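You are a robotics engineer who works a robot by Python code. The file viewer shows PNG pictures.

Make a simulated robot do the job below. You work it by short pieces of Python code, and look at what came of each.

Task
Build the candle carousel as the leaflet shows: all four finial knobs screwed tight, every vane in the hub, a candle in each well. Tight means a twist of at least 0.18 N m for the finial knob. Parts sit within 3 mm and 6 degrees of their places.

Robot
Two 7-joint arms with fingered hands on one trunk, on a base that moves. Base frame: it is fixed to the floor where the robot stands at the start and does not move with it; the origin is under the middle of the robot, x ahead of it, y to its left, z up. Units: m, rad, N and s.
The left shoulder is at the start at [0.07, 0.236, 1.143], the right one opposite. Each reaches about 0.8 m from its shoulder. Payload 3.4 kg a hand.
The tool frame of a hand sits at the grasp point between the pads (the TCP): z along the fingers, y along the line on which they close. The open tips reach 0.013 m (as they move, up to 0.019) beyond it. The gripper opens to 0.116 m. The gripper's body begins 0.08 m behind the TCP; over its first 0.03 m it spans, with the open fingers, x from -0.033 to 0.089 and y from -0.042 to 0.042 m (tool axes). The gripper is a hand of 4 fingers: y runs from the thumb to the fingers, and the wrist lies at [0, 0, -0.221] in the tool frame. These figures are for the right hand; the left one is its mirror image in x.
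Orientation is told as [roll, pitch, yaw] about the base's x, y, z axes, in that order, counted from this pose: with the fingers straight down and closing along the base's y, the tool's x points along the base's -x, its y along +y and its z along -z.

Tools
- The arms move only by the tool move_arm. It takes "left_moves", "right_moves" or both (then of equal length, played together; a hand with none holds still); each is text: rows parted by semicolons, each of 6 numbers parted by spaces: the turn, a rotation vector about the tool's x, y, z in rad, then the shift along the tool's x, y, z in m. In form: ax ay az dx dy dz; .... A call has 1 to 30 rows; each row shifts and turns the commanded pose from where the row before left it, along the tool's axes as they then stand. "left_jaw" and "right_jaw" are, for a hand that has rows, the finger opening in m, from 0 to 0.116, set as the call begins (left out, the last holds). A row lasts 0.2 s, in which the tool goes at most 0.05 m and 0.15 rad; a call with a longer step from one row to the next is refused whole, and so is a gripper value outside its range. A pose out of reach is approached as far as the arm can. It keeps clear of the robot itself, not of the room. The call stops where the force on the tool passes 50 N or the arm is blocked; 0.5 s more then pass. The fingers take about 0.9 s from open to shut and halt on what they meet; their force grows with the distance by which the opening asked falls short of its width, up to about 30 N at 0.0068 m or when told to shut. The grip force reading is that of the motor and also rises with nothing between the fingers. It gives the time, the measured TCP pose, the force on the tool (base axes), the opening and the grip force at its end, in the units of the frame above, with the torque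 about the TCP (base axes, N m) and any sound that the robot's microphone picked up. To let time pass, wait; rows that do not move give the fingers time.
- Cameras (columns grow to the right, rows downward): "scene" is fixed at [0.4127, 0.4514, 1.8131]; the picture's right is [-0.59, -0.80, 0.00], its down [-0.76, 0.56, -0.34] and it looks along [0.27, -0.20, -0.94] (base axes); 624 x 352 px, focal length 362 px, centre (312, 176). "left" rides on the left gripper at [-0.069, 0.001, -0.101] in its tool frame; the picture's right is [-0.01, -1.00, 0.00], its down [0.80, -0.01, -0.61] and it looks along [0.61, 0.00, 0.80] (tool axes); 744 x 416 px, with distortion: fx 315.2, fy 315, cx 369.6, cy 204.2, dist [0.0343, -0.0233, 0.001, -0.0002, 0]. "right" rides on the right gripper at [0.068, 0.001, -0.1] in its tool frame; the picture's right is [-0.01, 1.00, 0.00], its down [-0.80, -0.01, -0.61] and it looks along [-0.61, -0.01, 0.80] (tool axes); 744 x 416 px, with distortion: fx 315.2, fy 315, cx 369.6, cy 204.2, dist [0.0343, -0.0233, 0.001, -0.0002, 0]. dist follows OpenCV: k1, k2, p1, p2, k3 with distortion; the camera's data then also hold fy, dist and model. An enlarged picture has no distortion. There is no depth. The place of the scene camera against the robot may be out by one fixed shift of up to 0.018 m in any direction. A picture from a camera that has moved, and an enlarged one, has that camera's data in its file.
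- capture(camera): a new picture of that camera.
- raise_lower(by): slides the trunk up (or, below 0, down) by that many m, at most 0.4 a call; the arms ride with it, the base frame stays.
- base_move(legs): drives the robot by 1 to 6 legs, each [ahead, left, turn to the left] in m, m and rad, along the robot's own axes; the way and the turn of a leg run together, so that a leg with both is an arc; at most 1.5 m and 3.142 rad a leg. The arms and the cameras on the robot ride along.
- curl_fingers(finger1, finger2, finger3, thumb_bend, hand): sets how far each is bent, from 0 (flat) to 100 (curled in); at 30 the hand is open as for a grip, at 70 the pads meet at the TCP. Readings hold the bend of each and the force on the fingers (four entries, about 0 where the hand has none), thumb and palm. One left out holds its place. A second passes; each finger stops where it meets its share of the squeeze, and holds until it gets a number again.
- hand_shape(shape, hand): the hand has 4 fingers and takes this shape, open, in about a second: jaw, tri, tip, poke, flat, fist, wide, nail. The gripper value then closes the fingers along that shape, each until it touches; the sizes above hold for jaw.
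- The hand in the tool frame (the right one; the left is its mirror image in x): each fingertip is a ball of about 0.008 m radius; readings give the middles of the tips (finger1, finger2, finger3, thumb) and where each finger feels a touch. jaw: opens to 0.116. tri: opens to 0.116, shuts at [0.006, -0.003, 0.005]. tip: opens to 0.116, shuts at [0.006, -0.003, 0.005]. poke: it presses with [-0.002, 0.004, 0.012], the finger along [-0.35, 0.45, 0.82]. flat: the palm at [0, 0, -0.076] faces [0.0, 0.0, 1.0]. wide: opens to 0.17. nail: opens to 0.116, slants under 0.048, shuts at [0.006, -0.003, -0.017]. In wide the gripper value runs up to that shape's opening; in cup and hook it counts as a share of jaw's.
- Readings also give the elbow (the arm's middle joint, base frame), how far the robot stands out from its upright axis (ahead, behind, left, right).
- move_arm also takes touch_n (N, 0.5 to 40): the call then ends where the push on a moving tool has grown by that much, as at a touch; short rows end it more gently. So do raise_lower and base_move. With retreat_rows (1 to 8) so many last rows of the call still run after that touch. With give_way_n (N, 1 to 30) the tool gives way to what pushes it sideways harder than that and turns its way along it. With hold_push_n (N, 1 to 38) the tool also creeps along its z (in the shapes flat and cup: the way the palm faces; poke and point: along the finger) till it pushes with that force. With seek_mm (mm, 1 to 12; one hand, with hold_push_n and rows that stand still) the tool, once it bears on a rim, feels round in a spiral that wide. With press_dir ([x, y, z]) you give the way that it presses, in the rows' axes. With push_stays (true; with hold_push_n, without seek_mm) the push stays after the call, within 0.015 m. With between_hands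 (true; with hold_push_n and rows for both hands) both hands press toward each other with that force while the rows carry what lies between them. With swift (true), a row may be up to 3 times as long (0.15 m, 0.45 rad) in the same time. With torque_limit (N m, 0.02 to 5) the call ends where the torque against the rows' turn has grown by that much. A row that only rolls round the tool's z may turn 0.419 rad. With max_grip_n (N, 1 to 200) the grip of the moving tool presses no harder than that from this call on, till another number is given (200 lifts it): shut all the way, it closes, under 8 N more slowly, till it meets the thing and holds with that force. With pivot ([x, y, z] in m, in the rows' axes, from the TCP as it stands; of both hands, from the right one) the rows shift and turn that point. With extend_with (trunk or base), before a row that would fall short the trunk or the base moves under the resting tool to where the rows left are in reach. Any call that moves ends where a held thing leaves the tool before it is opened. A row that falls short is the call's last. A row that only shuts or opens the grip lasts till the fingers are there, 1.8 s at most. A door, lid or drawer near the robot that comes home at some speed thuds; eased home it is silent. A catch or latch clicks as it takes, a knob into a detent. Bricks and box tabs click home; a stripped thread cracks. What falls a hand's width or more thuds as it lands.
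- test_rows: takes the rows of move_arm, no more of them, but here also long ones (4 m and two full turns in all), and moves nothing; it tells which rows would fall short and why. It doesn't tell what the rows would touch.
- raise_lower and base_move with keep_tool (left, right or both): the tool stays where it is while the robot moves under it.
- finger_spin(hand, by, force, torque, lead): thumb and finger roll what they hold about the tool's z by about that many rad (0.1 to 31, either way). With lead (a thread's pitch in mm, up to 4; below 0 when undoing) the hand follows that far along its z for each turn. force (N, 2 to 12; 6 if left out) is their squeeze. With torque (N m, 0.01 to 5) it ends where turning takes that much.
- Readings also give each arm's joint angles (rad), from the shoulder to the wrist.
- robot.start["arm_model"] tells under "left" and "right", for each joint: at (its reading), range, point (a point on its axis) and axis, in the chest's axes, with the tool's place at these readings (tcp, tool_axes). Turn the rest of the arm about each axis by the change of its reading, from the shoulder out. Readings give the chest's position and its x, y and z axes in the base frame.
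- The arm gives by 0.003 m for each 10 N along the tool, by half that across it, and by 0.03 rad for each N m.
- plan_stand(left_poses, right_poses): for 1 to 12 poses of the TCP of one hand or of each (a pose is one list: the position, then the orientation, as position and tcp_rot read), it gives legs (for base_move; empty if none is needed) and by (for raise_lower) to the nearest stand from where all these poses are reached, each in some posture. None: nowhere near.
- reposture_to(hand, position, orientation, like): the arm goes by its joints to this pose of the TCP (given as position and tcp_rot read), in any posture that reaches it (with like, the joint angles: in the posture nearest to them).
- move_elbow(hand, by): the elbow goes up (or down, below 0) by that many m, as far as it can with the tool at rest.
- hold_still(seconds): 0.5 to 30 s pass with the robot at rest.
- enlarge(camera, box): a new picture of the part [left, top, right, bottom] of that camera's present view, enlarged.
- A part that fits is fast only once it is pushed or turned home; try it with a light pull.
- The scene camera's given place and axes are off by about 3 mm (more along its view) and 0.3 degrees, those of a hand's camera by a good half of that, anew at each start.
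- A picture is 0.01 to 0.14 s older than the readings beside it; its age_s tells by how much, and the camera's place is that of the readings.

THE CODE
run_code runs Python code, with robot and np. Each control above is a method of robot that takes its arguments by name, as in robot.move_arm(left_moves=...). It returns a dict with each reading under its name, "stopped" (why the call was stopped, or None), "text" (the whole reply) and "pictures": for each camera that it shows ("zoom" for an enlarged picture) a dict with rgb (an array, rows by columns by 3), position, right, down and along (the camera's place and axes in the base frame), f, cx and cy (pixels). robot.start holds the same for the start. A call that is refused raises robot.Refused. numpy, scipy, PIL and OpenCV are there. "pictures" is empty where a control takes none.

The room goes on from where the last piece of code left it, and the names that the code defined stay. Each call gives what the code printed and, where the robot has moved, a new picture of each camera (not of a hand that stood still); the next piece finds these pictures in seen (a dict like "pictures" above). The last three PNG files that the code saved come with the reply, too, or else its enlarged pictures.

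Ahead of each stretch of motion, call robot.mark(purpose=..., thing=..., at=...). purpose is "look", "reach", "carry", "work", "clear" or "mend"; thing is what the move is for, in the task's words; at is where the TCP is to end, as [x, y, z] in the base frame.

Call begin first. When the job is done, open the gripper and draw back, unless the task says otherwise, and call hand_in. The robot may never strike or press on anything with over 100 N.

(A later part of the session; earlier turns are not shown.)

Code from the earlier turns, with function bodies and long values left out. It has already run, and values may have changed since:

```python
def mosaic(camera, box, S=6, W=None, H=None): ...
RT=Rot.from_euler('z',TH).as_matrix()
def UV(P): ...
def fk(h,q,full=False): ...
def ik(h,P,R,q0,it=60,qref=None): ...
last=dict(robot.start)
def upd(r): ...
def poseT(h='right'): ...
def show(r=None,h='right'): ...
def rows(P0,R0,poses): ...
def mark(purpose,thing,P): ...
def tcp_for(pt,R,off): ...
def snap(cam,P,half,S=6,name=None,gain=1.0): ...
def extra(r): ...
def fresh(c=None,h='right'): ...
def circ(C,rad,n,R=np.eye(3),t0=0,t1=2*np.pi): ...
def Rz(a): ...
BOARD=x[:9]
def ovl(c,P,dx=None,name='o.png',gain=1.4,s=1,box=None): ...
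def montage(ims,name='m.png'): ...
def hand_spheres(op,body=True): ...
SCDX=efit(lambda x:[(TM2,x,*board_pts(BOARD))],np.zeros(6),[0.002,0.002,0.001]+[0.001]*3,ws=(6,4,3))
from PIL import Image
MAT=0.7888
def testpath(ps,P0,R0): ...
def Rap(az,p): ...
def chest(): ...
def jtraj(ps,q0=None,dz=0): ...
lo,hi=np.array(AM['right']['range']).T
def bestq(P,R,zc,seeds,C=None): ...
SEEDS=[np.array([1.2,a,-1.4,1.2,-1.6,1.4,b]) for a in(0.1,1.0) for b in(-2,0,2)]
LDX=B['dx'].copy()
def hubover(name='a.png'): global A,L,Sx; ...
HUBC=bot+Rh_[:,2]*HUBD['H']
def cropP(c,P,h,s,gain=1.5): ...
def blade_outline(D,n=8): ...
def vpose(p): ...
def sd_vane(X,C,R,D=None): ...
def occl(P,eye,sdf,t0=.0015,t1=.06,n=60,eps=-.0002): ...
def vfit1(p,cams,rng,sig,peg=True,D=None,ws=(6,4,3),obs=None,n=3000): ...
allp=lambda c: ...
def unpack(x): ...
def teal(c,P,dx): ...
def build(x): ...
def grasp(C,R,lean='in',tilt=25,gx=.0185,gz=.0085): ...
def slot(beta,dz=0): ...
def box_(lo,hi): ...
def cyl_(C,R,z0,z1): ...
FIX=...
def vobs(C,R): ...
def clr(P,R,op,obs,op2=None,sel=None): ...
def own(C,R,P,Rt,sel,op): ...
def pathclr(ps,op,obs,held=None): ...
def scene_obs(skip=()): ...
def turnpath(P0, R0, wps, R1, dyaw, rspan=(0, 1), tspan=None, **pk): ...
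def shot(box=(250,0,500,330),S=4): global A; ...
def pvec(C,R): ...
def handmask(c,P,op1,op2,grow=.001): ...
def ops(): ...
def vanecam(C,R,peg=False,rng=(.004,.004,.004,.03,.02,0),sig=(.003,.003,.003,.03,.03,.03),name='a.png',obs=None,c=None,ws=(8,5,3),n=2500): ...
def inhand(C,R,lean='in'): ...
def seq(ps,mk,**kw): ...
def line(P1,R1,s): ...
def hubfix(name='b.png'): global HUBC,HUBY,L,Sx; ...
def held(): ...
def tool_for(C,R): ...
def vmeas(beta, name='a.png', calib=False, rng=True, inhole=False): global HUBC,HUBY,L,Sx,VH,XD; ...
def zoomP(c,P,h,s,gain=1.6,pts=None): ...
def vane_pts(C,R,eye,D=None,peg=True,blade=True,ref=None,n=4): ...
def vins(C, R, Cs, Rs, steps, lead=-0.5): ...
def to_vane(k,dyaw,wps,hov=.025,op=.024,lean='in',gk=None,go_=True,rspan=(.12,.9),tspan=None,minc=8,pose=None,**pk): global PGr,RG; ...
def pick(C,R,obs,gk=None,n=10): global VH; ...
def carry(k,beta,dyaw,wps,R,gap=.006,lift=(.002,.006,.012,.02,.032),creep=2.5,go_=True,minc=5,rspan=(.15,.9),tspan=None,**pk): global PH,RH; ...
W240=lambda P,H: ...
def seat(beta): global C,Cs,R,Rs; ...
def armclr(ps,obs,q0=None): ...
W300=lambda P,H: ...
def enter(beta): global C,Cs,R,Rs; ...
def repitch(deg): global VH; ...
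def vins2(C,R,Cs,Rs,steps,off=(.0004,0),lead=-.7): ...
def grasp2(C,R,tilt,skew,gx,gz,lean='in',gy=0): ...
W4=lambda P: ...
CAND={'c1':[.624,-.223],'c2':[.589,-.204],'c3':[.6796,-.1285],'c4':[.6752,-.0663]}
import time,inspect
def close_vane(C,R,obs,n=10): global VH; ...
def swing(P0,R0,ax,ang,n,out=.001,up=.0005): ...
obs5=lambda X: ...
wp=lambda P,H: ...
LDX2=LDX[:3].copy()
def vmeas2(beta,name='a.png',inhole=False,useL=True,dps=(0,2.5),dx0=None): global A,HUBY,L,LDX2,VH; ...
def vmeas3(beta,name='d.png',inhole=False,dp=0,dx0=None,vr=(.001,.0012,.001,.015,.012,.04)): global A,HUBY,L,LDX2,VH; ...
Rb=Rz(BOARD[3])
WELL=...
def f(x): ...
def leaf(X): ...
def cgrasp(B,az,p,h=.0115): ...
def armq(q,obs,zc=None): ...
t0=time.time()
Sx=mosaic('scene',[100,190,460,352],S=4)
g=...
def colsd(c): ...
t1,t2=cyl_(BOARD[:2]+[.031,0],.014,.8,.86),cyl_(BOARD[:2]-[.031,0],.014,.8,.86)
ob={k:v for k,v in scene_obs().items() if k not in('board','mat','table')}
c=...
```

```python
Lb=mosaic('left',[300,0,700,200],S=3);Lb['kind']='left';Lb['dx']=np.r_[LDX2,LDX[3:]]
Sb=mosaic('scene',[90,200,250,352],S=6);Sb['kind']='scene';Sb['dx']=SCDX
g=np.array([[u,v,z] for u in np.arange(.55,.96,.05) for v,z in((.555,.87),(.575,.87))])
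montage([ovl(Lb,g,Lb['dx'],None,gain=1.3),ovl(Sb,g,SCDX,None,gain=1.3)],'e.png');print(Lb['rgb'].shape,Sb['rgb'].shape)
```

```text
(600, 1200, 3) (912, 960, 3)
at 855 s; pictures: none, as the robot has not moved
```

View /workdir/runs/start0/e.png

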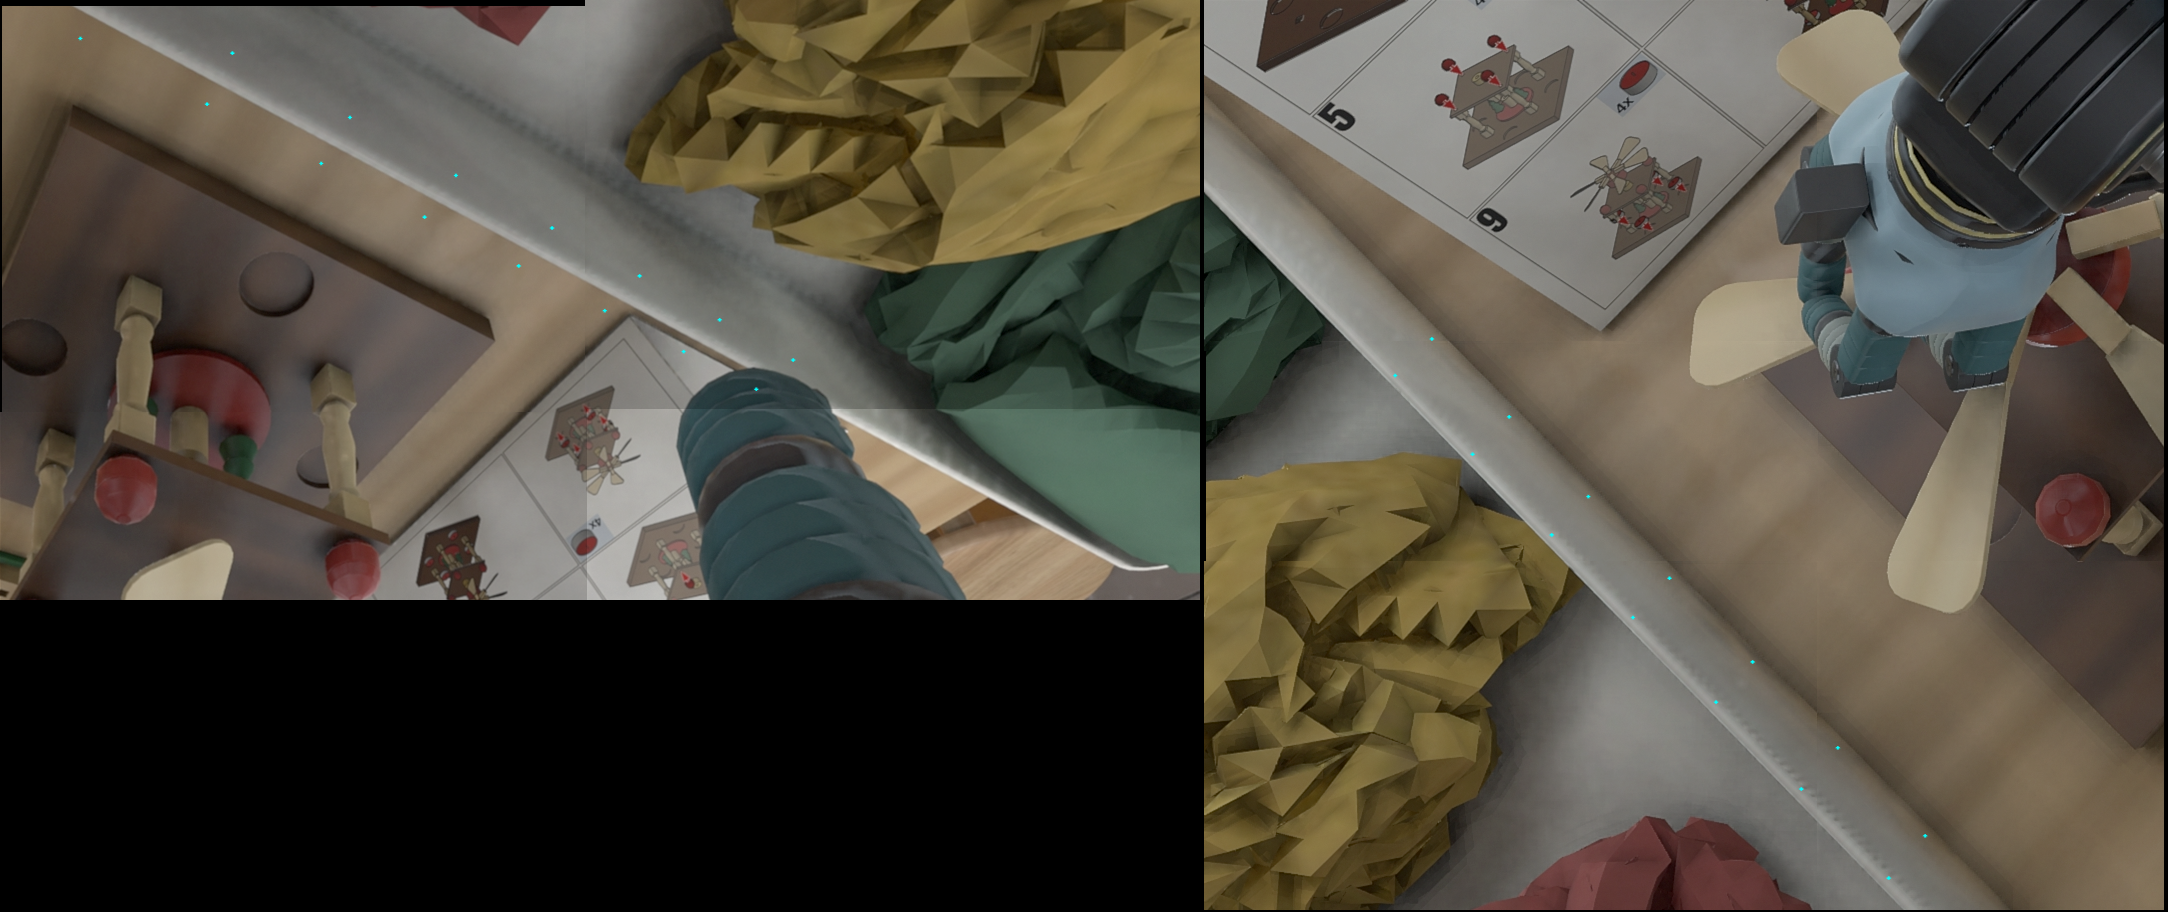

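```python
FIX['basket']=box_([.5,.566,.78],[1.2,1.0,.887])
ob={k:v for k,v in scene_obs().items() if k not in('board','mat','table')}
B0=UV(np.array(last['chest position']));print(B0)
def ikb(P,R,st,zc,seeds=None):
    du,dv,th=st;Q=Rz(np.radians(-th));Bc=B0*[1,1,0];P2=Q@(P-Bc-[du,dv,0])+Bc
    b=bestq(P2,Q@R,zc,seeds or SEEDS)
    if b is None: return 'noIK'
    ob2={k:(lambda X,f=f:f((X-Bc)@Q+Bc+[du,dv,0])) for k,f in ob.items()};a=armq(b[1],ob2,zc)
    return f'm{b[0]:.2f} q{b[1].round(1)} arm{a[0]} {a[1]} E{a[2].round(2)}'
T=dict(right=-85,near=-150,near2=165,far=-42,left=137)
for st,zc in(((0,0,0),1.2),((0,0,0),1.1),((.05,0,0),1.15),((0,.1,0),1.15),((0,.05,15),1.2),((.03,.1,10),1.2),((.03,.2,0),1.2)):
    print(st,zc)
    for w,az in T.items():
        P,Rt=cgrasp(WELL[w.rstrip('2')]-[0,0,.002],az,-38);print('   ',w,az,ikb(P,Rt,st,zc))
```

```text
[0.3363 0.3008 1.2024]
(0, 0, 0) 1.2
    right -85 m0.72 q[ 0.9  0.8 -1.4  1.8 -1.6  0.9  0.7] arm52 v300 E[ 0.58 -0.1   1.07]
    near -150 m0.20 q[ 1.6 -0.1 -2.3  2.1 -2.7  1.2 -2.5] arm41 v180 E[0.67 0.11 1.2 ]
    near2 165 m0.20 q[ 1.3 -0.2 -2.1  1.8 -2.4  1.7 -2.3] arm8 v180 E[0.65 0.14 1.11]
    far -42 noIK
    left 137 noIK
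(0, 0, 0) 1.1
    right -85 m0.54 q[ 1.1  0.8 -1.4  2.  -1.5  1.   0.9] arm52 v300 E[ 0.59 -0.12  1.01]
    near -150 m0.21 q[ 1.9 -0.  -2.1  2.3 -2.4  1.2 -2.6] arm43 v180 E[0.66 0.1  1.19]
    near2 165 m0.18 q[ 1.7 -0.2 -1.9  2.  -2.   1.7 -2.2] arm4 v180 E[0.66 0.15 1.11]
    far -42 m0.24 q[ 1.4 -0.2 -1.6  0.4 -1.   1.6 -0.3] arm-15 v300 E[0.66 0.13 1.05]
    left 137 noIK
(0.05, 0, 0) 1.15
    right -85 m0.42 q[ 0.9  0.9 -1.4  2.1 -1.7  0.9  1. ] arm52 v300 E[ 0.56 -0.13  1.04]
    near -150 m0.22 q[ 1.6 -0.1 -2.2  2.3 -2.6  1.4 -2.6] arm23 v240 E[0.67 0.12 1.15]
    near2 165 m0.11 q[ 1.4 -0.3 -2.   2.  -2.2  1.9 -2.1] arm-7 v180 E[0.65 0.17 1.09]
    far -42 m0.48 q[ 1.3  0.1 -1.6  0.9 -1.1  1.4 -0.1] arm15 v300 E[0.66 0.07 1.07]
    left 137 noIK
(0, 0.1, 0) 1.15
    right -85 m0.58 q[ 0.9  1.1 -1.3  1.9 -1.4  1.   0.5] arm52 v300 E[ 0.53 -0.16  1.06]
    near -150 m0.02 q[ 1.9  0.2 -2.4  2.5 -2.8  1.2 -2.5] arm41 v180 E[0.67 0.02 1.21]
    near2 165 m0.25 q[ 1.7 -0.  -2.2  2.3 -2.2  1.6 -2. ] arm1 v180 E[0.68 0.09 1.17]
    far -42 m0.49 q[ 1.3  0.2 -1.7  0.7 -1.   1.5 -0.4] arm-16 v300 E[0.67 0.04 1.08]
    left 137 m0.15 q[ 1.4 -0.2 -1.9  1.4 -2.1  1.8 -2.2] arm-37 v120 E[0.66 0.16 1.1 ]
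(0, 0.05, 15) 1.2
    right -85 m0.46 q[ 0.5  1.3 -1.1  2.1 -1.5  0.7  0.6] arm52 v300 E[ 0.46 -0.19  1.12]
    near -150 m0.04 q[ 1.7  0.1 -2.5  2.4 -2.8  1.4 -2.3] arm28 v240 E[0.68 0.04 1.2 ]
    near2 165 m0.30 q[ 1.5 -0.  -2.3  2.1 -2.2  1.7 -1.9] arm-12 v180 E[0.67 0.09 1.17]
    far -42 m0.69 q[ 1.2  0.5 -1.6  1.1 -1.1  1.3 -0.2] arm11 v300 E[ 0.63 -0.05  1.11]
    left 137 m0.24 q[ 1.4 -0.2 -2.   1.3 -2.   1.7 -2.1] arm-41 v120 E[0.66 0.13 1.13]
(0.03, 0.1, 10) 1.2
    right -85 m0.43 q[ 0.5  1.3 -1.1  2.1 -1.4  0.7  0.5] arm52 v300 E[ 0.45 -0.2   1.13]
    near -150 noIK
    near2 165 m0.24 q[ 1.5 -0.  -2.3  2.3 -2.3  1.7 -1.8] arm-20 v180 E[0.67 0.08 1.16]
    far -42 m0.69 q[ 1.2  0.6 -1.6  1.2 -1.1  1.3 -0.2] arm11 v300 E[ 0.62 -0.07  1.11]
    left 137 m0.26 q[ 1.4 -0.1 -2.1  1.6 -2.   1.7 -2. ] arm-39 v120 E[0.66 0.13 1.15]
(0.03, 0.2, 0) 1.2
    right -85 m0.66 q[ 0.6  1.3 -1.1  1.9 -1.3  1.   0.2] arm52 v300 E[ 0.47 -0.19  1.12]
    near -150 noIK
    near2 165 m0.07 q[ 1.5  0.3 -2.4  2.4 -2.7  1.7 -2. ] arm-6 v180 E[ 0.66 -0.    1.15]
    far -42 m0.56 q[ 1.2  0.5 -1.7  1.  -1.   1.5 -0.5] arm-16 v300 E[ 0.64 -0.04  1.12]
    left 137 m0.38 q[ 1.5 -0.  -2.2  1.8 -2.1  1.6 -2. ] arm-34 v120 E[0.67 0.09 1.16]
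at 855 s; pictures: none, as the robot has not moved
```

```python
CH0,CAx=chest()
def selfman(P,R,st,zc,seeds=None,step=.12):
    du,dv,th=st;Q=Rz(np.radians(-th));Bc=B0*[1,1,0];P2=Q@(P-Bc-[du,dv,0])+Bc;C0=CH0+[0,0,zc-CH0[2]]
    Pc,Rc=CAx.T@(RT@P2-C0),CAx.T@RT@Q@R;out=[]
    for s in (seeds or SEEDS):
        q,e=ik('right',Pc,Rc,s,it=60)
        if e>1e-3 or q[5]<0 or q[0]<0 or any(abs(q-o).max()<.3 for o in out): continue
        for sg in(1,-1):
            qq=q.copy();pv=None
            for it in range(30):
                out.append(qq);p,Rt,pts,ax=fk('right',qq,1);J=np.r_[np.cross(ax,p-pts).T,ax.T];nv=np.linalg.svd(J)[2][-1]
                nv=nv*(np.sign(nv@pv) if pv is not None else sg*np.sign(nv[2]+1e-9));pv=nv
                q2,e2=ik('right',Pc,Rc,np.clip(qq+nv*step,lo,hi))
                if e2>1e-3 or abs(q2-qq).max()<.02: break
                qq=q2
    res=[]
    for q in out:
        pts=fk('right',q,1)[2];E,Wr=[(UV(C0+CAx@pts[i])-Bc)@Q+Bc+[du,dv,0] for i in(3,5)];X=E+(Wr-E)*np.linspace(0,1,10)[:,None]
        d=min(f(X).min() for k,f in OBA.items())-.05;Xc=pts[3]+(pts[5]-pts[3])*np.linspace(0,1,6)[:,None]
        ch=box_([-.12,-.15,-.35],[.135,.15,.3])(Xc).min()-.05
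        res.append((min((q-lo).min(),(hi-q).min()),d,ch,q,E))
    return res
OBA={k:v for k,v in ob.items() if k[0]=='v' and k!='vrack' or k in('leaf','basket')}
def beststand(P,R,st,zc):
    r_=selfman(P,R,st,zc)
    if not r_: return None
    return max(r_,key=lambda t:min(t[0]/.3,t[1]/.025,t[2]/.025))
t0=time.time();Pl,Rl=cgrasp(WELL['left']-[0,0,.002],137,-38)
for zc in(1.2,1.32):
  for du,dv,th in((0,.1,0),(0,.1,20),(0,.2,0),(0,.2,20),(0,.3,0),(0,.3,15),(0,.4,0),(-.05,.3,0),(-.05,.4,0),(-.08,.45,0)):
    b=beststand(Pl,Rl,(du,dv,th),zc);print(zc,du,dv,th,None if b is None else (round(b[0],2),round(b[1]*1000),round(b[2]*1000),b[3].round(1),b[4].round(2)))
print(time.time()-t0)
```

```text
1.2 0 0.1 0 (np.float64(0.0), -16, 124, array([ 1.5, -0.4, -2.2,  1.3, -1.9,  1.5, -2.1]), array([0.64, 0.29, 1.17]))
1.2 0 0.1 20 (np.float64(0.06), 2, 136, array([ 1.9, -0.3, -2.5,  1.7, -1.5,  1.2, -1.8]), array([0.69, 0.37, 1.25]))
1.2 0 0.2 0 (np.float64(0.07), 4, 127, array([ 1.9, -0.3, -2.5,  1.7, -1.7,  1.2, -1.9]), array([0.65, 0.37, 1.25]))
1.2 0 0.2 20 (np.float64(0.04), 4, 123, array([ 1.8,  0.1, -2.5,  2. , -1.8,  1.3, -1.7]), array([0.73, 0.39, 1.25]))
1.2 0 0.3 0 (np.float64(0.06), 2, 128, array([ 1.8,  0. , -2.5,  2. , -2. ,  1.2, -1.9]), array([0.67, 0.37, 1.25]))
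1.2 0 0.3 15 (np.float64(0.0), -2, 102, array([ 1.8,  0.4, -2.6,  2.2, -2.2,  1.4, -1.7]), array([0.73, 0.37, 1.24]))
1.2 0 0.4 0 (np.float64(0.01), -2, 128, array([ 1.8,  0.5, -2.6,  2.1, -2.4,  1.3, -2. ]), array([0.65, 0.34, 1.23]))
1.2 -0.05 0.3 0 (np.float64(0.05), 5, 163, array([ 1.8,  0.1, -2.5,  1.8, -2. ,  1.2, -2. ]), array([0.62, 0.36, 1.25]))
1.2 -0.05 0.4 0 (np.float64(0.06), 4, 155, array([ 0.8,  0.8, -1.4,  2. , -2.8,  1.6, -2.8]), array([0.51, 0.28, 1.07]))
1.2 -0.08 0.45 0 (np.float64(0.18), 14, 193, array([ 1. ,  0.9, -1.6,  1.9, -2.7,  1.5, -2.8]), array([0.48, 0.31, 1.1 ]))
1.32 0 0.1 0 (np.float64(0.0), -6, 45, array([ 0.7, -0.3, -1.7,  0.8, -2.9,  1.6, -2.5]), array([0.57, 0.28, 1.13]))
1.32 0 0.1 20 (np.float64(0.0), 1, 132, array([ 1.4, -0.3, -2.6,  1.3, -1.8,  1.2, -1.8]), array([0.69, 0.37, 1.25]))
1.32 0 0.2 0 (np.float64(0.01), 2, 127, array([ 1.4, -0.3, -2.6,  1.3, -2. ,  1.2, -2. ]), array([0.65, 0.36, 1.25]))
1.32 0 0.2 20 (np.float64(0.03), 4, 124, array([ 1.4,  0.1, -2.5,  1.6, -2.1,  1.3, -1.7]), array([0.73, 0.39, 1.25]))
1.32 0 0.3 0 (np.float64(0.05), 2, 128, array([ 1.4,  0.1, -2.5,  1.6, -2.3,  1.3, -1.9]), array([0.67, 0.36, 1.25]))
1.32 0 0.3 15 (np.float64(0.04), 2, 103, array([ 1.4,  0.3, -2.5,  1.8, -2.4,  1.3, -1.7]), array([0.73, 0.38, 1.25]))
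1.32 0 0.4 0 (np.float64(0.09), 2, 128, array([ 1.4,  0.4, -2.5,  1.8, -2.6,  1.3, -2. ]), array([0.65, 0.36, 1.25]))
1.32 -0.05 0.3 0 (np.float64(0.07), 7, 159, array([ 1.4,  0. , -2.5,  1.4, -2.2,  1.2, -2.1]), array([0.62, 0.37, 1.25]))
1.32 -0.05 0.4 0 (np.float64(0.14), 9, 172, array([ 1.4,  0.4, -2.4,  1.6, -2.5,  1.2, -2.1]), array([0.6 , 0.37, 1.25]))
1.32 -0.08 0.45 0 (np.float64(0.25), 16, 200, array([ 1.3,  0.6, -2.3,  1.5, -2.6,  1.1, -2.3]), array([0.55, 0.38, 1.24]))
6.345820665359497
at 855 s; pictures: none, as the robot has not moved
```

```python
def summ(P,R,st=(0,0,0),zc=1.2):
    r_=selfman(P,R,st,zc)
    if not r_: return 'noIK'
    o=''
    for nm,sel in(('+',[t for t in r_ if t[3][6]>0]),('-',[t for t in r_ if t[3][6]<=0])):
        if sel:
            b=max(sel,key=lambda t:min(t[0]/.3,t[1]/.025,t[2]/.025));o+=f' {nm} m{b[0]:.2f} arm{b[1]*1000:.0f} ch{b[2]*1000:.0f} q{b[3].round(1)}'
    return o
for zc in(1.2,1.3):
  for az in(-130,-138,-150,-165):
    for p in(38,55):
        P,Rt=cgrasp(WELL['near']-[0,0,.002],az,-p);c=clr(P,Rt,.035,ob,op2=0,sel=1);print(zc,az,p,next(iter(c.items())),summ(P,Rt,zc=zc))
print('top')
for az in(0,20,35,42):
    for p in(38,50):
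        P,Rt=cgrasp(WELL['near']-[0,0,.002],az,p);c=clr(P,Rt,.035,ob,op2=0,sel=-1);print(az,p,next(iter(c.items())),summ(P,Rt))
```

```text
1.2 -130 38 ('col3', 2.6)  + m0.01 arm40 ch39 q[ 1.2  0.4 -2.   2.2 -2.9  1.1  2.9] - m0.02 arm36 ch39 q[ 1.5  0.1 -2.3  2.2 -2.8  1.  -3. ]
1.2 -130 55 ('col3', 6.9) noIK
1.2 -138 38 ('col3', 8.9)  - m0.09 arm46 ch27 q[ 1.8 -0.2 -2.4  2.1 -2.8  1.  -2.4]
1.2 -138 55 ('col3', 12.4) noIK
1.2 -150 38 ('trees', 14.9)  - m0.18 arm45 ch11 q[ 1.7 -0.2 -2.4  2.1 -2.6  1.1 -2.4]
1.2 -150 55 ('col3', 18.9) noIK
1.2 -165 38 ('trees', 12.2)  - m0.26 arm39 ch-1 q[ 1.4 -0.1 -2.2  2.  -2.6  1.4 -2.5]
1.2 -165 55 ('trees', 19.6)  - m0.00 arm61 ch-50 q[ 1.5 -0.4 -2.4  2.  -2.7  1.6 -2.1]
1.3 -130 38 ('col3', 2.6) noIK
1.3 -130 55 ('col3', 6.9) noIK
1.3 -138 38 ('col3', 8.9) noIK
1.3 -138 55 ('col3', 12.4) noIK
1.3 -150 38 ('trees', 14.9)  - m0.03 arm45 ch11 q[ 1.4 -0.2 -2.5  1.8 -2.8  1.1 -2.4]
1.3 -150 55 ('col3', 18.9) noIK
1.3 -165 38 ('trees', 12.2)  - m0.00 arm38 ch-1 q[ 1.4 -0.4 -2.6  1.7 -2.6  1.2 -2.2]
1.3 -165 55 ('trees', 19.6) noIK
top
0 38 ('trees', 15.5)  + m0.00 arm27 ch-6 q[ 1.7 -0.4 -2.3  1.9 -2.2  1.3  1. ]
0 50 ('trees', 20.3)  + m0.00 arm42 ch-43 q[ 1.5 -0.4 -2.3  1.9 -2.4  1.7  1. ]
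20 38 ('trees', 12.9)  + m0.03 arm39 ch2 q[ 1.8 -0.4 -2.4  2.1 -2.4  1.1  0.9]
20 50 ('trees', 17.4)  + m0.00 arm62 ch-33 q[ 1.7 -0.4 -2.4  2.1 -2.6  1.4  1. ]
35 38 ('plate', 15.1)  + m0.17 arm48 ch17 q[ 1.7 -0.2 -2.4  2.1 -2.7  1.1  0.6]
35 50 ('col3', 16.5) noIK
42 38 ('col3', 9.8)  + m0.09 arm45 ch26 q[ 1.8 -0.2 -2.4  2.1 -2.8  1.   0.7] - m0.00 arm46 ch26 q[ 1.3  0.3 -2.1  2.1 -2.9  1.2 -0. ]
42 50 ('col3', 13.1) noIK
at 855 s; pictures: none, as the robot has not moved
```

```python
FL=np.diag([-1.,-1,1])
def selfman(P,R,st,zc,seeds=None,step=.12,h='right'):
    if h=='left': R=R@FL
    du,dv,th=st;Q=Rz(np.radians(-th));Bc=B0*[1,1,0];P2=Q@(P-Bc-[du,dv,0])+Bc;C0=CH0+[0,0,zc-CH0[2]]
    Pc,Rc=CAx.T@(RT@P2-C0),CAx.T@RT@Q@R;out=[]
    for s in (seeds or SEEDS):
        q,e=ik(h,Pc,Rc,s,it=60)
        if e>1e-3 or q[5]<0 or q[0]<0 or any(abs(q-o).max()<.3 for o in out): continue
        for sg in(1,-1):
            qq=q.copy();pv=None
            for it in range(30):
                out.append(qq);p,Rt,pts,ax=fk(h,qq,1);J=np.r_[np.cross(ax,p-pts).T,ax.T];nv=np.linalg.svd(J)[2][-1]
                nv=nv*(np.sign(nv@pv) if pv is not None else sg*np.sign(nv[2]+1e-9));pv=nv
                q2,e2=ik(h,Pc,Rc,np.clip(qq+nv*step,lo,hi))
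                if e2>1e-3 or abs(q2-qq).max()<.02: break
                qq=q2
    res=[]
    for q in out:
        pts=fk(h,q,1)[2];E,Wr=[(UV(C0+CAx@pts[i])-Bc)@Q+Bc+[du,dv,0] for i in(3,5)];X=E+(Wr-E)*np.linspace(0,1,10)[:,None]
        d=min(f(X).min() for k,f in OBA.items())-.05;Xc=pts[3]+(pts[5]-pts[3])*np.linspace(0,1,6)[:,None]
        ch=box_([-.12,-.15,-.35],[.135,.15,.3])(Xc).min()-.05
        res.append((min((q-lo).min(),(hi-q).min()),d,ch,q,E))
    return res
def summ(P,R,st=(0,0,0),zc=1.2,h='right'):
    r_=selfman(P,R,st,zc,h=h)
    if not r_: return 'noIK'
    o=''
    for nm,sel in(('+',[t for t in r_ if t[3][6]>0]),('-',[t for t in r_ if t[3][6]<=0])):
        if sel:
            b=max(sel,key=lambda t:min(t[0]/.3,t[1]/.025,t[2]/.025)+t[0]*.3);o+=f' {nm} m{b[0]:.2f} arm{b[1]*1000:.0f} ch{b[2]*1000:.0f} q{b[3].round(1)}'
    return o
cb=lambda k:np.r_[CAND[k],MAT]
for st in((-.05,-.15,0),(-.05,-.25,0),(-.1,-.25,0),(0,-.33,0),(-.05,-.33,0),(-.1,-.4,0)):
    print(st)
    for nm,h,Bp,az in(('near','right',WELL['near'],-138),('near','left',WELL['near'],140),('near','left',WELL['near'],165),('c4','left',cb('c4'),50),('c4','left',cb('c4'),110),('c3','left',cb('c3'),60),('c2','right',cb('c2'),-40),('c3','right',cb('c3'),-40),('right','right',WELL['right'],-100)):
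        print('   ',nm,h,az,summ(*cgrasp(Bp,az,-38),st=st,h=h))
```

```text
(-0.05, -0.15, 0)
    near right -138  + m0.17 arm49 ch76 q[ 1.1 -0.2 -1.8  1.5 -2.7  1.1  2.8] - m0.00 arm49 ch76 q[ 1.6 -0.4 -2.2  1.5 -2.4  0.8 -3. ]
    near left 140  + m0.17 arm43 ch138 q[ 0.5  1.5 -1.3  2.3 -2.7  0.5  2.2]
    near left 165 noIK
    c4 left 50 noIK
    c4 left 110  + m0.34 arm26 ch77 q[ 0.7 -0.1 -1.4  1.4 -2.5  0.9  1.7]
    c3 left 60 noIK
    c2 right -40  - m0.62 arm438 ch289 q[ 1.2  1.3 -1.9  1.6 -1.1  1.4 -0.7]
    c3 right -40  - m0.62 arm329 ch261 q[ 1.3  0.9 -1.9  1.3 -1.   1.4 -0.7]
    right right -100  + m0.66 arm63 ch159 q[ 1.1  0.3 -1.6  1.4 -1.9  0.7  1.3]
(-0.05, -0.25, 0)
    near right -138 noIK
    near left 140  + m0.32 arm43 ch222 q[-0.1  1.8 -0.8  2.2 -2.2  0.1  1.8]
    near left 165  + m0.00 arm46 ch168 q[ 1.7  1.8 -2.5  2.3 -2.9  0.5  2.6]
    c4 left 50  + m0.42 arm36 ch157 q[ 1.4  0.  -2.   1.1 -0.8  0.9  0. ] - m0.40 arm41 ch157 q[ 1.4 -0.  -2.1  1.1 -0.7  0.9 -0. ]
    c4 left 110  + m0.47 arm39 ch155 q[ 1.4  0.2 -2.1  1.7 -2.4  0.5  2.4] - m0.00 arm90 ch154 q[ 1.7 -0.1 -2.4  1.7 -2.8  0.3 -3. ]
    c3 left 60  + m0.31 arm41 ch121 q[ 1.1 -0.1 -1.6  1.  -1.4  1.   0.3] - m0.14 arm96 ch139 q[ 1.5 -0.3 -2.3  1.  -0.3  0.7 -0. ]
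    c2 right -40  - m0.72 arm438 ch251 q[ 1.2  1.2 -1.8  1.8 -1.2  1.3 -0.5]
    c3 right -40  - m0.70 arm329 ch241 q[ 1.3  0.8 -1.8  1.4 -1.1  1.3 -0.4]
    right right -100  + m0.29 arm63 ch119 q[ 1.1 -0.1 -1.6  1.1 -1.9  0.7  1.3]
(-0.1, -0.25, 0)
    near right -138 noIK
    near left 140  + m0.46 arm43 ch246 q[-0.7  1.6 -0.1  2.1 -1.7  0.3  1.3]
    near left 165  + m0.30 arm46 ch184 q[-0.6  0.9  0.1  2.2 -2.5  0.9  1.8]
    c4 left 50  - m0.31 arm58 ch130 q[ 1.1 -0.1 -1.6  0.7 -1.2  1.2 -0.1]
    c4 left 110  + m0.62 arm52 ch166 q[ 1.3  0.2 -1.9  1.5 -2.1  0.5  2. ] - m0.00 arm103 ch154 q[ 1.7 -0.1 -2.5  1.5 -2.8  0.1 -3. ]
    c3 left 60  + m0.10 arm110 ch110 q[ 1.1 -0.3 -1.6  0.5 -1.2  1.1  0.1] - m0.08 arm113 ch115 q[ 1.2 -0.3 -1.9  0.5 -0.8  1.1 -0. ]
    c2 right -40  - m0.68 arm438 ch262 q[ 1.3  1.  -1.8  1.6 -1.1  1.3 -0.5]
    c3 right -40  - m0.63 arm329 ch225 q[ 1.3  0.6 -1.9  1.1 -0.9  1.4 -0.5]
    right right -100  + m0.14 arm63 ch115 q[ 1.1 -0.3 -1.6  0.7 -1.5  0.7  1. ]
(0, -0.33, 0)
    near right -138 noIK
    near left 140  + m0.41 arm43 ch278 q[ 1.3  2.  -2.1  2.1 -1.1  0.4  0.4] - m0.41 arm43 ch280 q[ 0.8  1.9 -1.7  2.1 -0.6  0.2 -0. ]
    near left 165  + m0.24 arm46 ch229 q[ 1.3  2.  -2.2  2.3 -2.5  0.2  2.1]
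    c4 left 50  + m0.47 arm43 ch186 q[ 1.5  0.3 -2.1  1.6 -0.9  0.8  0.1] - m0.31 arm66 ch185 q[ 1.6  0.3 -2.3  1.6 -0.7  0.7 -0. ]
    c4 left 110  + m0.34 arm36 ch80 q[ 0.5  0.6 -1.3  2.1 -2.5  1.   1.7]
    c3 left 60  + m0.57 arm52 ch90 q[ 0.6  0.2 -1.   1.5 -2.   1.4  0.5] - m0.20 arm114 ch168 q[ 1.6  0.  -2.4  1.5 -0.4  0.5 -0. ]
    c2 right -40  - m0.48 arm438 ch186 q[ 1.3  1.1 -2.   2.  -1.2  1.  -0.2]
    c3 right -40  - m0.81 arm329 ch209 q[ 1.2  0.7 -1.7  1.7 -1.2  1.2 -0.1]
    right right -100  + m0.01 arm63 ch88 q[ 1.  -0.4 -1.6  0.8 -2.   0.7  1.4]
(-0.05, -0.33, 0)
    near right -138 noIK
    near left 140  + m0.52 arm43 ch288 q[ 1.3  1.8 -2.   2.  -1.1  0.4  0.5] - m0.52 arm43 ch288 q[-0.3  1.9 -0.7  2.   0.6  0.2 -0.9]
    near left 165  + m0.33 arm46 ch241 q[ 1.5  1.9 -2.2  2.2 -2.4  0.3  2. ]
    c4 left 50  + m0.51 arm44 ch125 q[ 0.7  0.2 -1.   1.4 -1.8  1.5  0.1] - m0.54 arm44 ch188 q[ 1.4  0.3 -2.   1.4 -0.8  0.9 -0. ]
    c4 left 110  + m0.51 arm50 ch119 q[ 0.7  0.6 -1.3  1.9 -2.4  0.9  1.6]
    c3 left 60  + m0.58 arm53 ch171 q[ 1.3  0.2 -1.9  1.3 -1.1  0.8  0.3] - m0.29 arm100 ch168 q[ 1.5  0.  -2.3  1.3 -0.5  0.7 -0. ]
    c2 right -40  - m0.66 arm438 ch217 q[ 1.2  1.  -1.8  1.9 -1.2  1.2 -0.2]
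    c3 right -40  - m0.77 arm329 ch219 q[ 1.2  0.6 -1.8  1.4 -1.1  1.2 -0.3]
    right right -100 noIK
(-0.1, -0.4, 0)
    near right -138 noIK
    near left 140  + m0.87 arm43 ch310 q[ 1.   1.7 -1.6  1.6 -0.7  0.5  0.1] - m0.87 arm43 ch309 q[ 0.   1.7 -0.8  1.6 -0.4  0.5 -0. ]
    near left 165  + m0.65 arm46 ch304 q[ 0.6  1.7 -1.4  1.9 -1.4  0.2  1.3] - m0.65 arm46 ch302 q[-0.2  1.8 -0.7  1.9  0.7  0.  -0.7]
    c4 left 50  - m0.82 arm68 ch196 q[ 1.2  0.4 -1.7  1.2 -1.   1.2 -0.1]
    c4 left 110  + m0.69 arm89 ch169 q[ 0.8  0.7 -1.3  1.8 -2.   0.8  1.3]
    c3 left 60  + m0.72 arm91 ch176 q[ 1.1  0.3 -1.6  1.2 -1.2  1.1  0.1] - m0.57 arm104 ch186 q[ 1.4  0.3 -2.   1.2 -0.8  0.9 -0. ]
    c2 right -40  - m0.79 arm438 ch213 q[ 1.2  0.7 -1.7  1.6 -1.2  1.2 -0.2]
    c3 right -40  - m0.68 arm329 ch180 q[ 1.2  0.3 -1.8  1.  -1.   1.3 -0.3]
    right right -100 noIK
at 855 s; pictures: none, as the robot has not moved
```

```python
def bs(P,R,st,zc,h):
    r_=selfman(P,R,st,zc,h=h,seeds=SEEDS[:4])
    if not r_: return None
    return max(r_,key=lambda t:min(t[0]/.3,t[1]/.025,t[2]/.025)+t[0]*.3)
fm=lambda b:'None' if b is None else f'm{b[0]:.2f} arm{b[1]*1000:.0f} ch{b[2]*1000:.0f} q{b[3].round(1)}'
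Pf,Rf=cgrasp(WELL['far']-[0,0,.002],-44,-40);Pl,Rl=cgrasp(WELL['left']-[0,0,.002],44,-38)
print(clr(Pf,Rf,.035,ob,op2=0,sel=1),clr(Pl,Rl,.035,ob,op2=0,sel=1))
for zc in(1.12,1.2):
  for st in((0,0,0),(0,0,12),(0,-.05,15),(.02,0,10),(.03,-.03,12),(.04,0,0),(.04,0,8),(0,.04,15),(0,-.03,22)):
    print(zc,st,'far',fm(bs(Pf,Rf,st,zc,'right')),'| left',fm(bs(Pl,Rl,st,zc,'left')))
```

```text
{'col1': 9.7, 'plate': 12.4, 'trees': 18.6, 'col0': 19.0} {'basket': 5.7, 'col0': 8.5, 'plate': 10.5, 'col2': 18.4}
1.12 (0, 0, 0) far m0.17 arm-15 ch135 q[ 1.4 -0.2 -1.8  0.3 -0.8  1.6 -0.4] | left m0.68 arm36 ch246 q[ 1.5  0.9 -1.9  1.6 -0.9  1.3 -0.2]
1.12 (0, 0, 12) far m0.69 arm27 ch202 q[ 1.4  0.4 -1.7  1.  -0.9  1.3 -0.1] | left m0.61 arm36 ch214 q[ 1.5  0.5 -1.9  1.3 -0.9  1.4 -0.3]
1.12 (0, -0.05, 15) far m0.71 arm33 ch195 q[ 1.4  0.3 -1.7  1.  -0.9  1.3 -0.1] | left m0.56 arm36 ch212 q[ 1.6  0.5 -2.   1.2 -0.8  1.5 -0.5]
1.12 (0.02, 0, 10) far m0.72 arm32 ch201 q[ 1.4  0.4 -1.7  1.1 -0.9  1.3 -0.1] | left m0.66 arm36 ch226 q[ 1.5  0.6 -1.9  1.5 -0.9  1.3 -0.3]
1.12 (0.03, -0.03, 12) far m0.77 arm40 ch201 q[ 1.4  0.4 -1.7  1.2 -0.9  1.2 -0. ] | left m0.63 arm36 ch229 q[ 1.5  0.6 -1.9  1.5 -0.9  1.4 -0.3]
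1.12 (0.04, 0, 0) far m0.49 arm24 ch166 q[ 1.3  0.1 -1.6  0.9 -1.   1.4 -0.1] | left m0.71 arm36 ch238 q[ 1.5  1.  -1.8  1.8 -1.   1.3 -0.1]
1.12 (0.04, 0, 8) far m0.75 arm37 ch200 q[ 1.4  0.4 -1.7  1.2 -0.9  1.3 -0. ] | left m0.67 arm36 ch230 q[ 1.5  0.7 -1.9  1.6 -0.9  1.3 -0.2]
1.12 (0, 0.04, 15) far m0.73 arm28 ch228 q[ 1.5  0.6 -1.8  1.2 -0.8  1.3 -0.1] | left m0.62 arm36 ch194 q[ 1.5  0.3 -1.9  1.2 -0.8  1.4 -0.3]
1.12 (0, -0.03, 22) far m0.79 arm42 ch230 q[ 1.4  0.6 -1.7  1.3 -0.9  1.2 -0. ] | left m0.48 arm36 ch183 q[ 1.5  0.2 -1.9  1.  -0.8  1.5 -0.5]
1.2 (0, 0, 0) far None | left m0.73 arm36 ch238 q[ 1.3  0.8 -1.8  1.5 -1.1  1.3 -0.3]
1.2 (0, 0, 12) far m0.64 arm19 ch182 q[ 1.3  0.2 -1.9  0.8 -0.7  1.2 -0.3] | left m0.65 arm36 ch199 q[ 1.3  0.4 -1.9  1.2 -1.   1.4 -0.4]
1.2 (0, -0.05, 15) far m0.57 arm23 ch173 q[ 1.3  0.2 -1.9  0.7 -0.7  1.2 -0.3] | left m0.54 arm35 ch197 q[ 1.3  0.4 -1.8  1.  -1.   1.5 -0.5]
1.2 (0.02, 0, 10) far m0.64 arm25 ch183 q[ 1.3  0.2 -1.9  0.9 -0.7  1.2 -0.3] | left m0.70 arm36 ch214 q[ 1.3  0.5 -1.9  1.3 -1.   1.3 -0.4]
1.2 (0.03, -0.03, 12) far m0.64 arm33 ch183 q[ 1.3  0.2 -1.9  1.  -0.7  1.1 -0.2] | left m0.69 arm36 ch218 q[ 1.3  0.6 -1.9  1.3 -1.   1.3 -0.4]
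1.2 (0.04, 0, 0) far m0.32 arm13 ch145 q[ 1.3 -0.1 -2.   0.6 -0.6  1.3 -0.4] | left m0.79 arm36 ch234 q[ 1.3  0.9 -1.8  1.7 -1.1  1.2 -0.2]
1.2 (0.04, 0, 8) far m0.63 arm31 ch183 q[ 1.4  0.2 -1.9  1.  -0.8  1.2 -0.2] | left m0.73 arm36 ch221 q[ 1.3  0.7 -1.8  1.5 -1.1  1.3 -0.3]
1.2 (0, 0.04, 15) far m0.71 arm23 ch212 q[ 1.3  0.5 -1.9  1.  -0.8  1.2 -0.3] | left m0.62 arm36 ch177 q[ 1.3  0.2 -1.9  1.1 -1.   1.4 -0.4]
1.2 (0, -0.03, 22) far m0.81 arm36 ch213 q[ 1.3  0.5 -1.8  1.1 -0.9  1.2 -0.2] | left m0.48 arm33 ch162 q[ 1.3  0.1 -1.8  0.8 -1.   1.5 -0.6]
at 855 s; pictures: none, as the robot has not moved
```

```python
for k in CAND: FIX[k]=(lambda a,b:(lambda X:np.minimum(a(X),b(X))))(cyl_(CAND[k],.019,.788,MAT+.016),cyl_(CAND[k],.0015,.788,MAT+.023))
ob1={k:v for k,v in scene_obs().items() if k!='c1'}
for az in(-70,-60,-50,-40,-30,-20):
    P,Rt=cgrasp(cb('c1'),az,-38,h=.012);print(az,clr(P,Rt,.048,ob1),clr(P,Rt,.035,ob1,op2=0,sel=1),summ(P,Rt))
P,Rt=cgrasp(cb('c1'),-40,-38,h=.012);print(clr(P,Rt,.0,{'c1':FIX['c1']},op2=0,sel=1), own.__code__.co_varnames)
S=hand_spheres(0);S=S[S[:,0]<-.01];print('idle pair to own candle',(FIX['c1'](P+S[:,:3]@Rt.T)-S[:,3]).min())
for az in(-100,-90,-80,-70):
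    P,Rt=cgrasp(WELL['right']-[0,0,.002],az,-38,h=.012);print(az,clr(P,Rt,.046,scene_obs()),summ(P,Rt))
```

```text
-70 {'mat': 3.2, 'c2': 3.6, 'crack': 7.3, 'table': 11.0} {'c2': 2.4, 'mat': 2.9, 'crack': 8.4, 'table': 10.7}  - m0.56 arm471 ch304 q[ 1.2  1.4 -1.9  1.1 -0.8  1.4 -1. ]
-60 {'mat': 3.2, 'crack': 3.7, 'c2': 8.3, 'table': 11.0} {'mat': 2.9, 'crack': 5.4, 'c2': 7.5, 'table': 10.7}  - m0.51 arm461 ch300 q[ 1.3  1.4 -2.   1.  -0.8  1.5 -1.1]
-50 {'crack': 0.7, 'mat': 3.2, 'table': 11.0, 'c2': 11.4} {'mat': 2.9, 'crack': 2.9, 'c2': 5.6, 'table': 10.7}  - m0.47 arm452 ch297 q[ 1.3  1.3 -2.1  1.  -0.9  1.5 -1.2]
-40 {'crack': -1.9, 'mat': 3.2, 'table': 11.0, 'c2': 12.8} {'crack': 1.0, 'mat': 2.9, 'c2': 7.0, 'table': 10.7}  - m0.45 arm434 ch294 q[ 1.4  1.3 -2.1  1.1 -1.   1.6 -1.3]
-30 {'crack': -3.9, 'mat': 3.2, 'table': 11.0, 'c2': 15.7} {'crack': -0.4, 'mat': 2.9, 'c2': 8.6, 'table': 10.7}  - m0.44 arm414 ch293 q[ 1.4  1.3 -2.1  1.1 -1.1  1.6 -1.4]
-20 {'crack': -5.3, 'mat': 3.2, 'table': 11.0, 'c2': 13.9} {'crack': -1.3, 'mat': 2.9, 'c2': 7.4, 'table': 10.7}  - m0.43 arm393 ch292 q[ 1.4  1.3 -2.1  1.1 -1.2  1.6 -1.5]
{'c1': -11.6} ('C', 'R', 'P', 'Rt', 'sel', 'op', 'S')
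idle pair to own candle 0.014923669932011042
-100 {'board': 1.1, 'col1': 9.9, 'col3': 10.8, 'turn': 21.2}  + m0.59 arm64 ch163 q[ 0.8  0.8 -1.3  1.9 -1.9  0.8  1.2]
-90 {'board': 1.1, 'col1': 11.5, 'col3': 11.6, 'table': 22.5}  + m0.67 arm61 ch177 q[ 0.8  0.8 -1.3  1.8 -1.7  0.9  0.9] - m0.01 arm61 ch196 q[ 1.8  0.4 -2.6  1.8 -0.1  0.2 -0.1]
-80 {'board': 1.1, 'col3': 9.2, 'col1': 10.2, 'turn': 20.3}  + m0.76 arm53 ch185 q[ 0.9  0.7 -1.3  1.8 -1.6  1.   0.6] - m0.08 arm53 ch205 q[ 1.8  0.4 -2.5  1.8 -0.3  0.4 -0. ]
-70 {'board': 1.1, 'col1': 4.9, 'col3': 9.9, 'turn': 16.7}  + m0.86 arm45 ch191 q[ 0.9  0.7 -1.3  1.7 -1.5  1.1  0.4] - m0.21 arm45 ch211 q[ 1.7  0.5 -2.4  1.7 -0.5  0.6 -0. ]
at 855 s; pictures: none, as the robot has not moved
```

```python
P1c,R1c=cgrasp(cb('c1'),-62,-38,h=.012)
P0,R0=poseT()
pre=[(P0,R0)]*2+[(P0+[0,0,z],R0) for z in(.003,.011,.024)]
wps=[np.r_[P0[0],P0[1]-.02,1.10],np.r_[.72,.13,1.07],np.r_[P1c[0],P1c[1]+.01,.92],P1c+[0,0,.028]]
ps=turnpath(pre[-1][0],R0,wps,R1c,63,rspan=(.15,.85),rad=.05,vmax=.042)
print(len(ps),pathclr(ps,.048,scene_obs()));print(testpath(pre+ps,P0,R0) if len(pre+ps)<=30 else testpath((pre+ps)[-30:],P0,R0))
print(np.array(jtraj(pre+ps))[::3].round(2));print(armclr(pre+ps,scene_obs()))
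```

```text
24 [('v0', 11.3), ('v0', 19.3), ('v0', 32.7), ('v120', 47.3), ('v300', 44.6), ('v300', 44.3), ('v240', 35.5), ('v240', 43.4), ('v240', 63.2), ('v240', 86.9), ('v240', 119.9), ('v240', 156.4), ('v300', 193.5), ('c4', 180.1), ('c4', 158.9), ('c4', 141.0), ('c3', 123.3), ('c3', 107.8), ('c2', 87.3), ('c2', 66.1), ('c2', 47.5), ('c1', 31.7), ('c1', 22.4), ('c1', 19.4)]
every row is in reach
right fingertips at the last pose, as now bent (base frame): [[0.654, -0.082, 0.83], [0.638, -0.056, 0.854], [0.645, -0.05, 0.854], [0.67, -0.068, 0.83]]
[[ 1.67  0.31 -1.61  1.84 -1.74  1.09  2.2   0.  ]
 [ 1.69  0.31 -1.59  1.83 -1.71  1.1   2.19  0.  ]
 [ 1.73  0.33 -1.55  1.84 -1.65  1.14  2.17  0.  ]
 [ 1.76  0.55 -1.49  2.   -1.57  1.2   2.11  0.  ]
 [ 1.66  1.04 -1.43  2.23 -1.38  1.17  1.61  0.  ]
 [ 1.54  1.46 -1.41  2.22 -1.11  1.25  0.86  0.  ]
 [ 1.44  1.68 -1.49  2.03 -0.98  1.41  0.17  0.  ]
 [ 1.37  1.68 -1.59  1.69 -0.98  1.61 -0.43  0.  ]
 [ 1.27  1.57 -1.71  1.3  -1.    1.65 -0.87  0.  ]
 [ 1.19  1.46 -1.78  1.14 -0.93  1.56 -1.    0.  ]]
((139, 'v240'), 0.27)
at 855 s; pictures: scene
```

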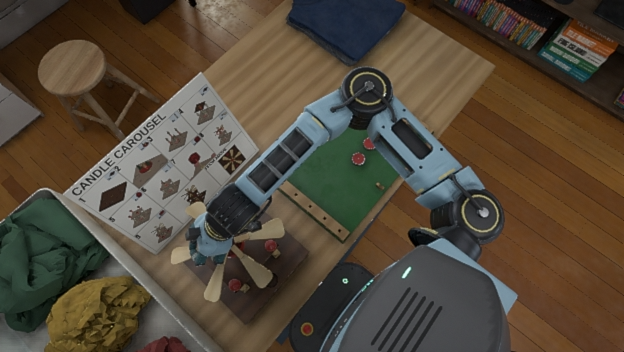

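```python
mark('clear','vane',pre[-1][0]);r=upd(robot.move_arm(right_moves=rows(P0,R0,pre),right_jaw=.018,max_grip_n=200));show();extra(r)
mark('reach','candle',ps[-1][0]);r=upd(robot.move_arm(right_moves=rows(*pre[-1],ps),right_jaw=.048));show();extra(r)
A=mosaic('right',[230,0,520,300],S=4);A['kind']='right';A['dx']=None;fresh(A)
Lh=snap('left',HUBC,(60,50),S=6);Sx=snap('scene',HUBC,(30,30),S=6)
montage([ovl(A,circ(cb('c1')+[0,0,.016],.019,30)[0],None,None)[:900],ovl(Lh,HUBC[None]+9,None,None,s=1.4)[::-1,::-1],ovl(Sx,HUBC[None]+9,None,None,s=2)],'a.png')
```

```text
right uvz [0.7672 0.4043 1.0536] rpy [  2.5 -29.4  54.2] w 0.0176 gf 0.1 F [0.5 0.2 0. ] M [0.01, -0.01, 0.03] ff [0.1, 0.0, 0.0, 0.0, 0.0, 0.0] q [ 1.73  0.31 -1.58  1.84 -1.68  1.11  2.2 ] zc 1.2026 t 857.7 stop None
right uvz [ 0.6217 -0.2126  0.8455] rpy [ -0.1 -37.9 118.2] w 0.0476 gf 0.1 F [ 0.3 -0.5  0.2] M [-0.04, -0.01, 0.01] ff [0.0, 0.0, 0.1, 0.0, 0.0, 0.0] q [ 1.13  1.47 -1.71  1.15 -0.95  1.57 -0.99] zc 1.199 t 863.7 stop None
at 864 s; pictures: scene, right
```

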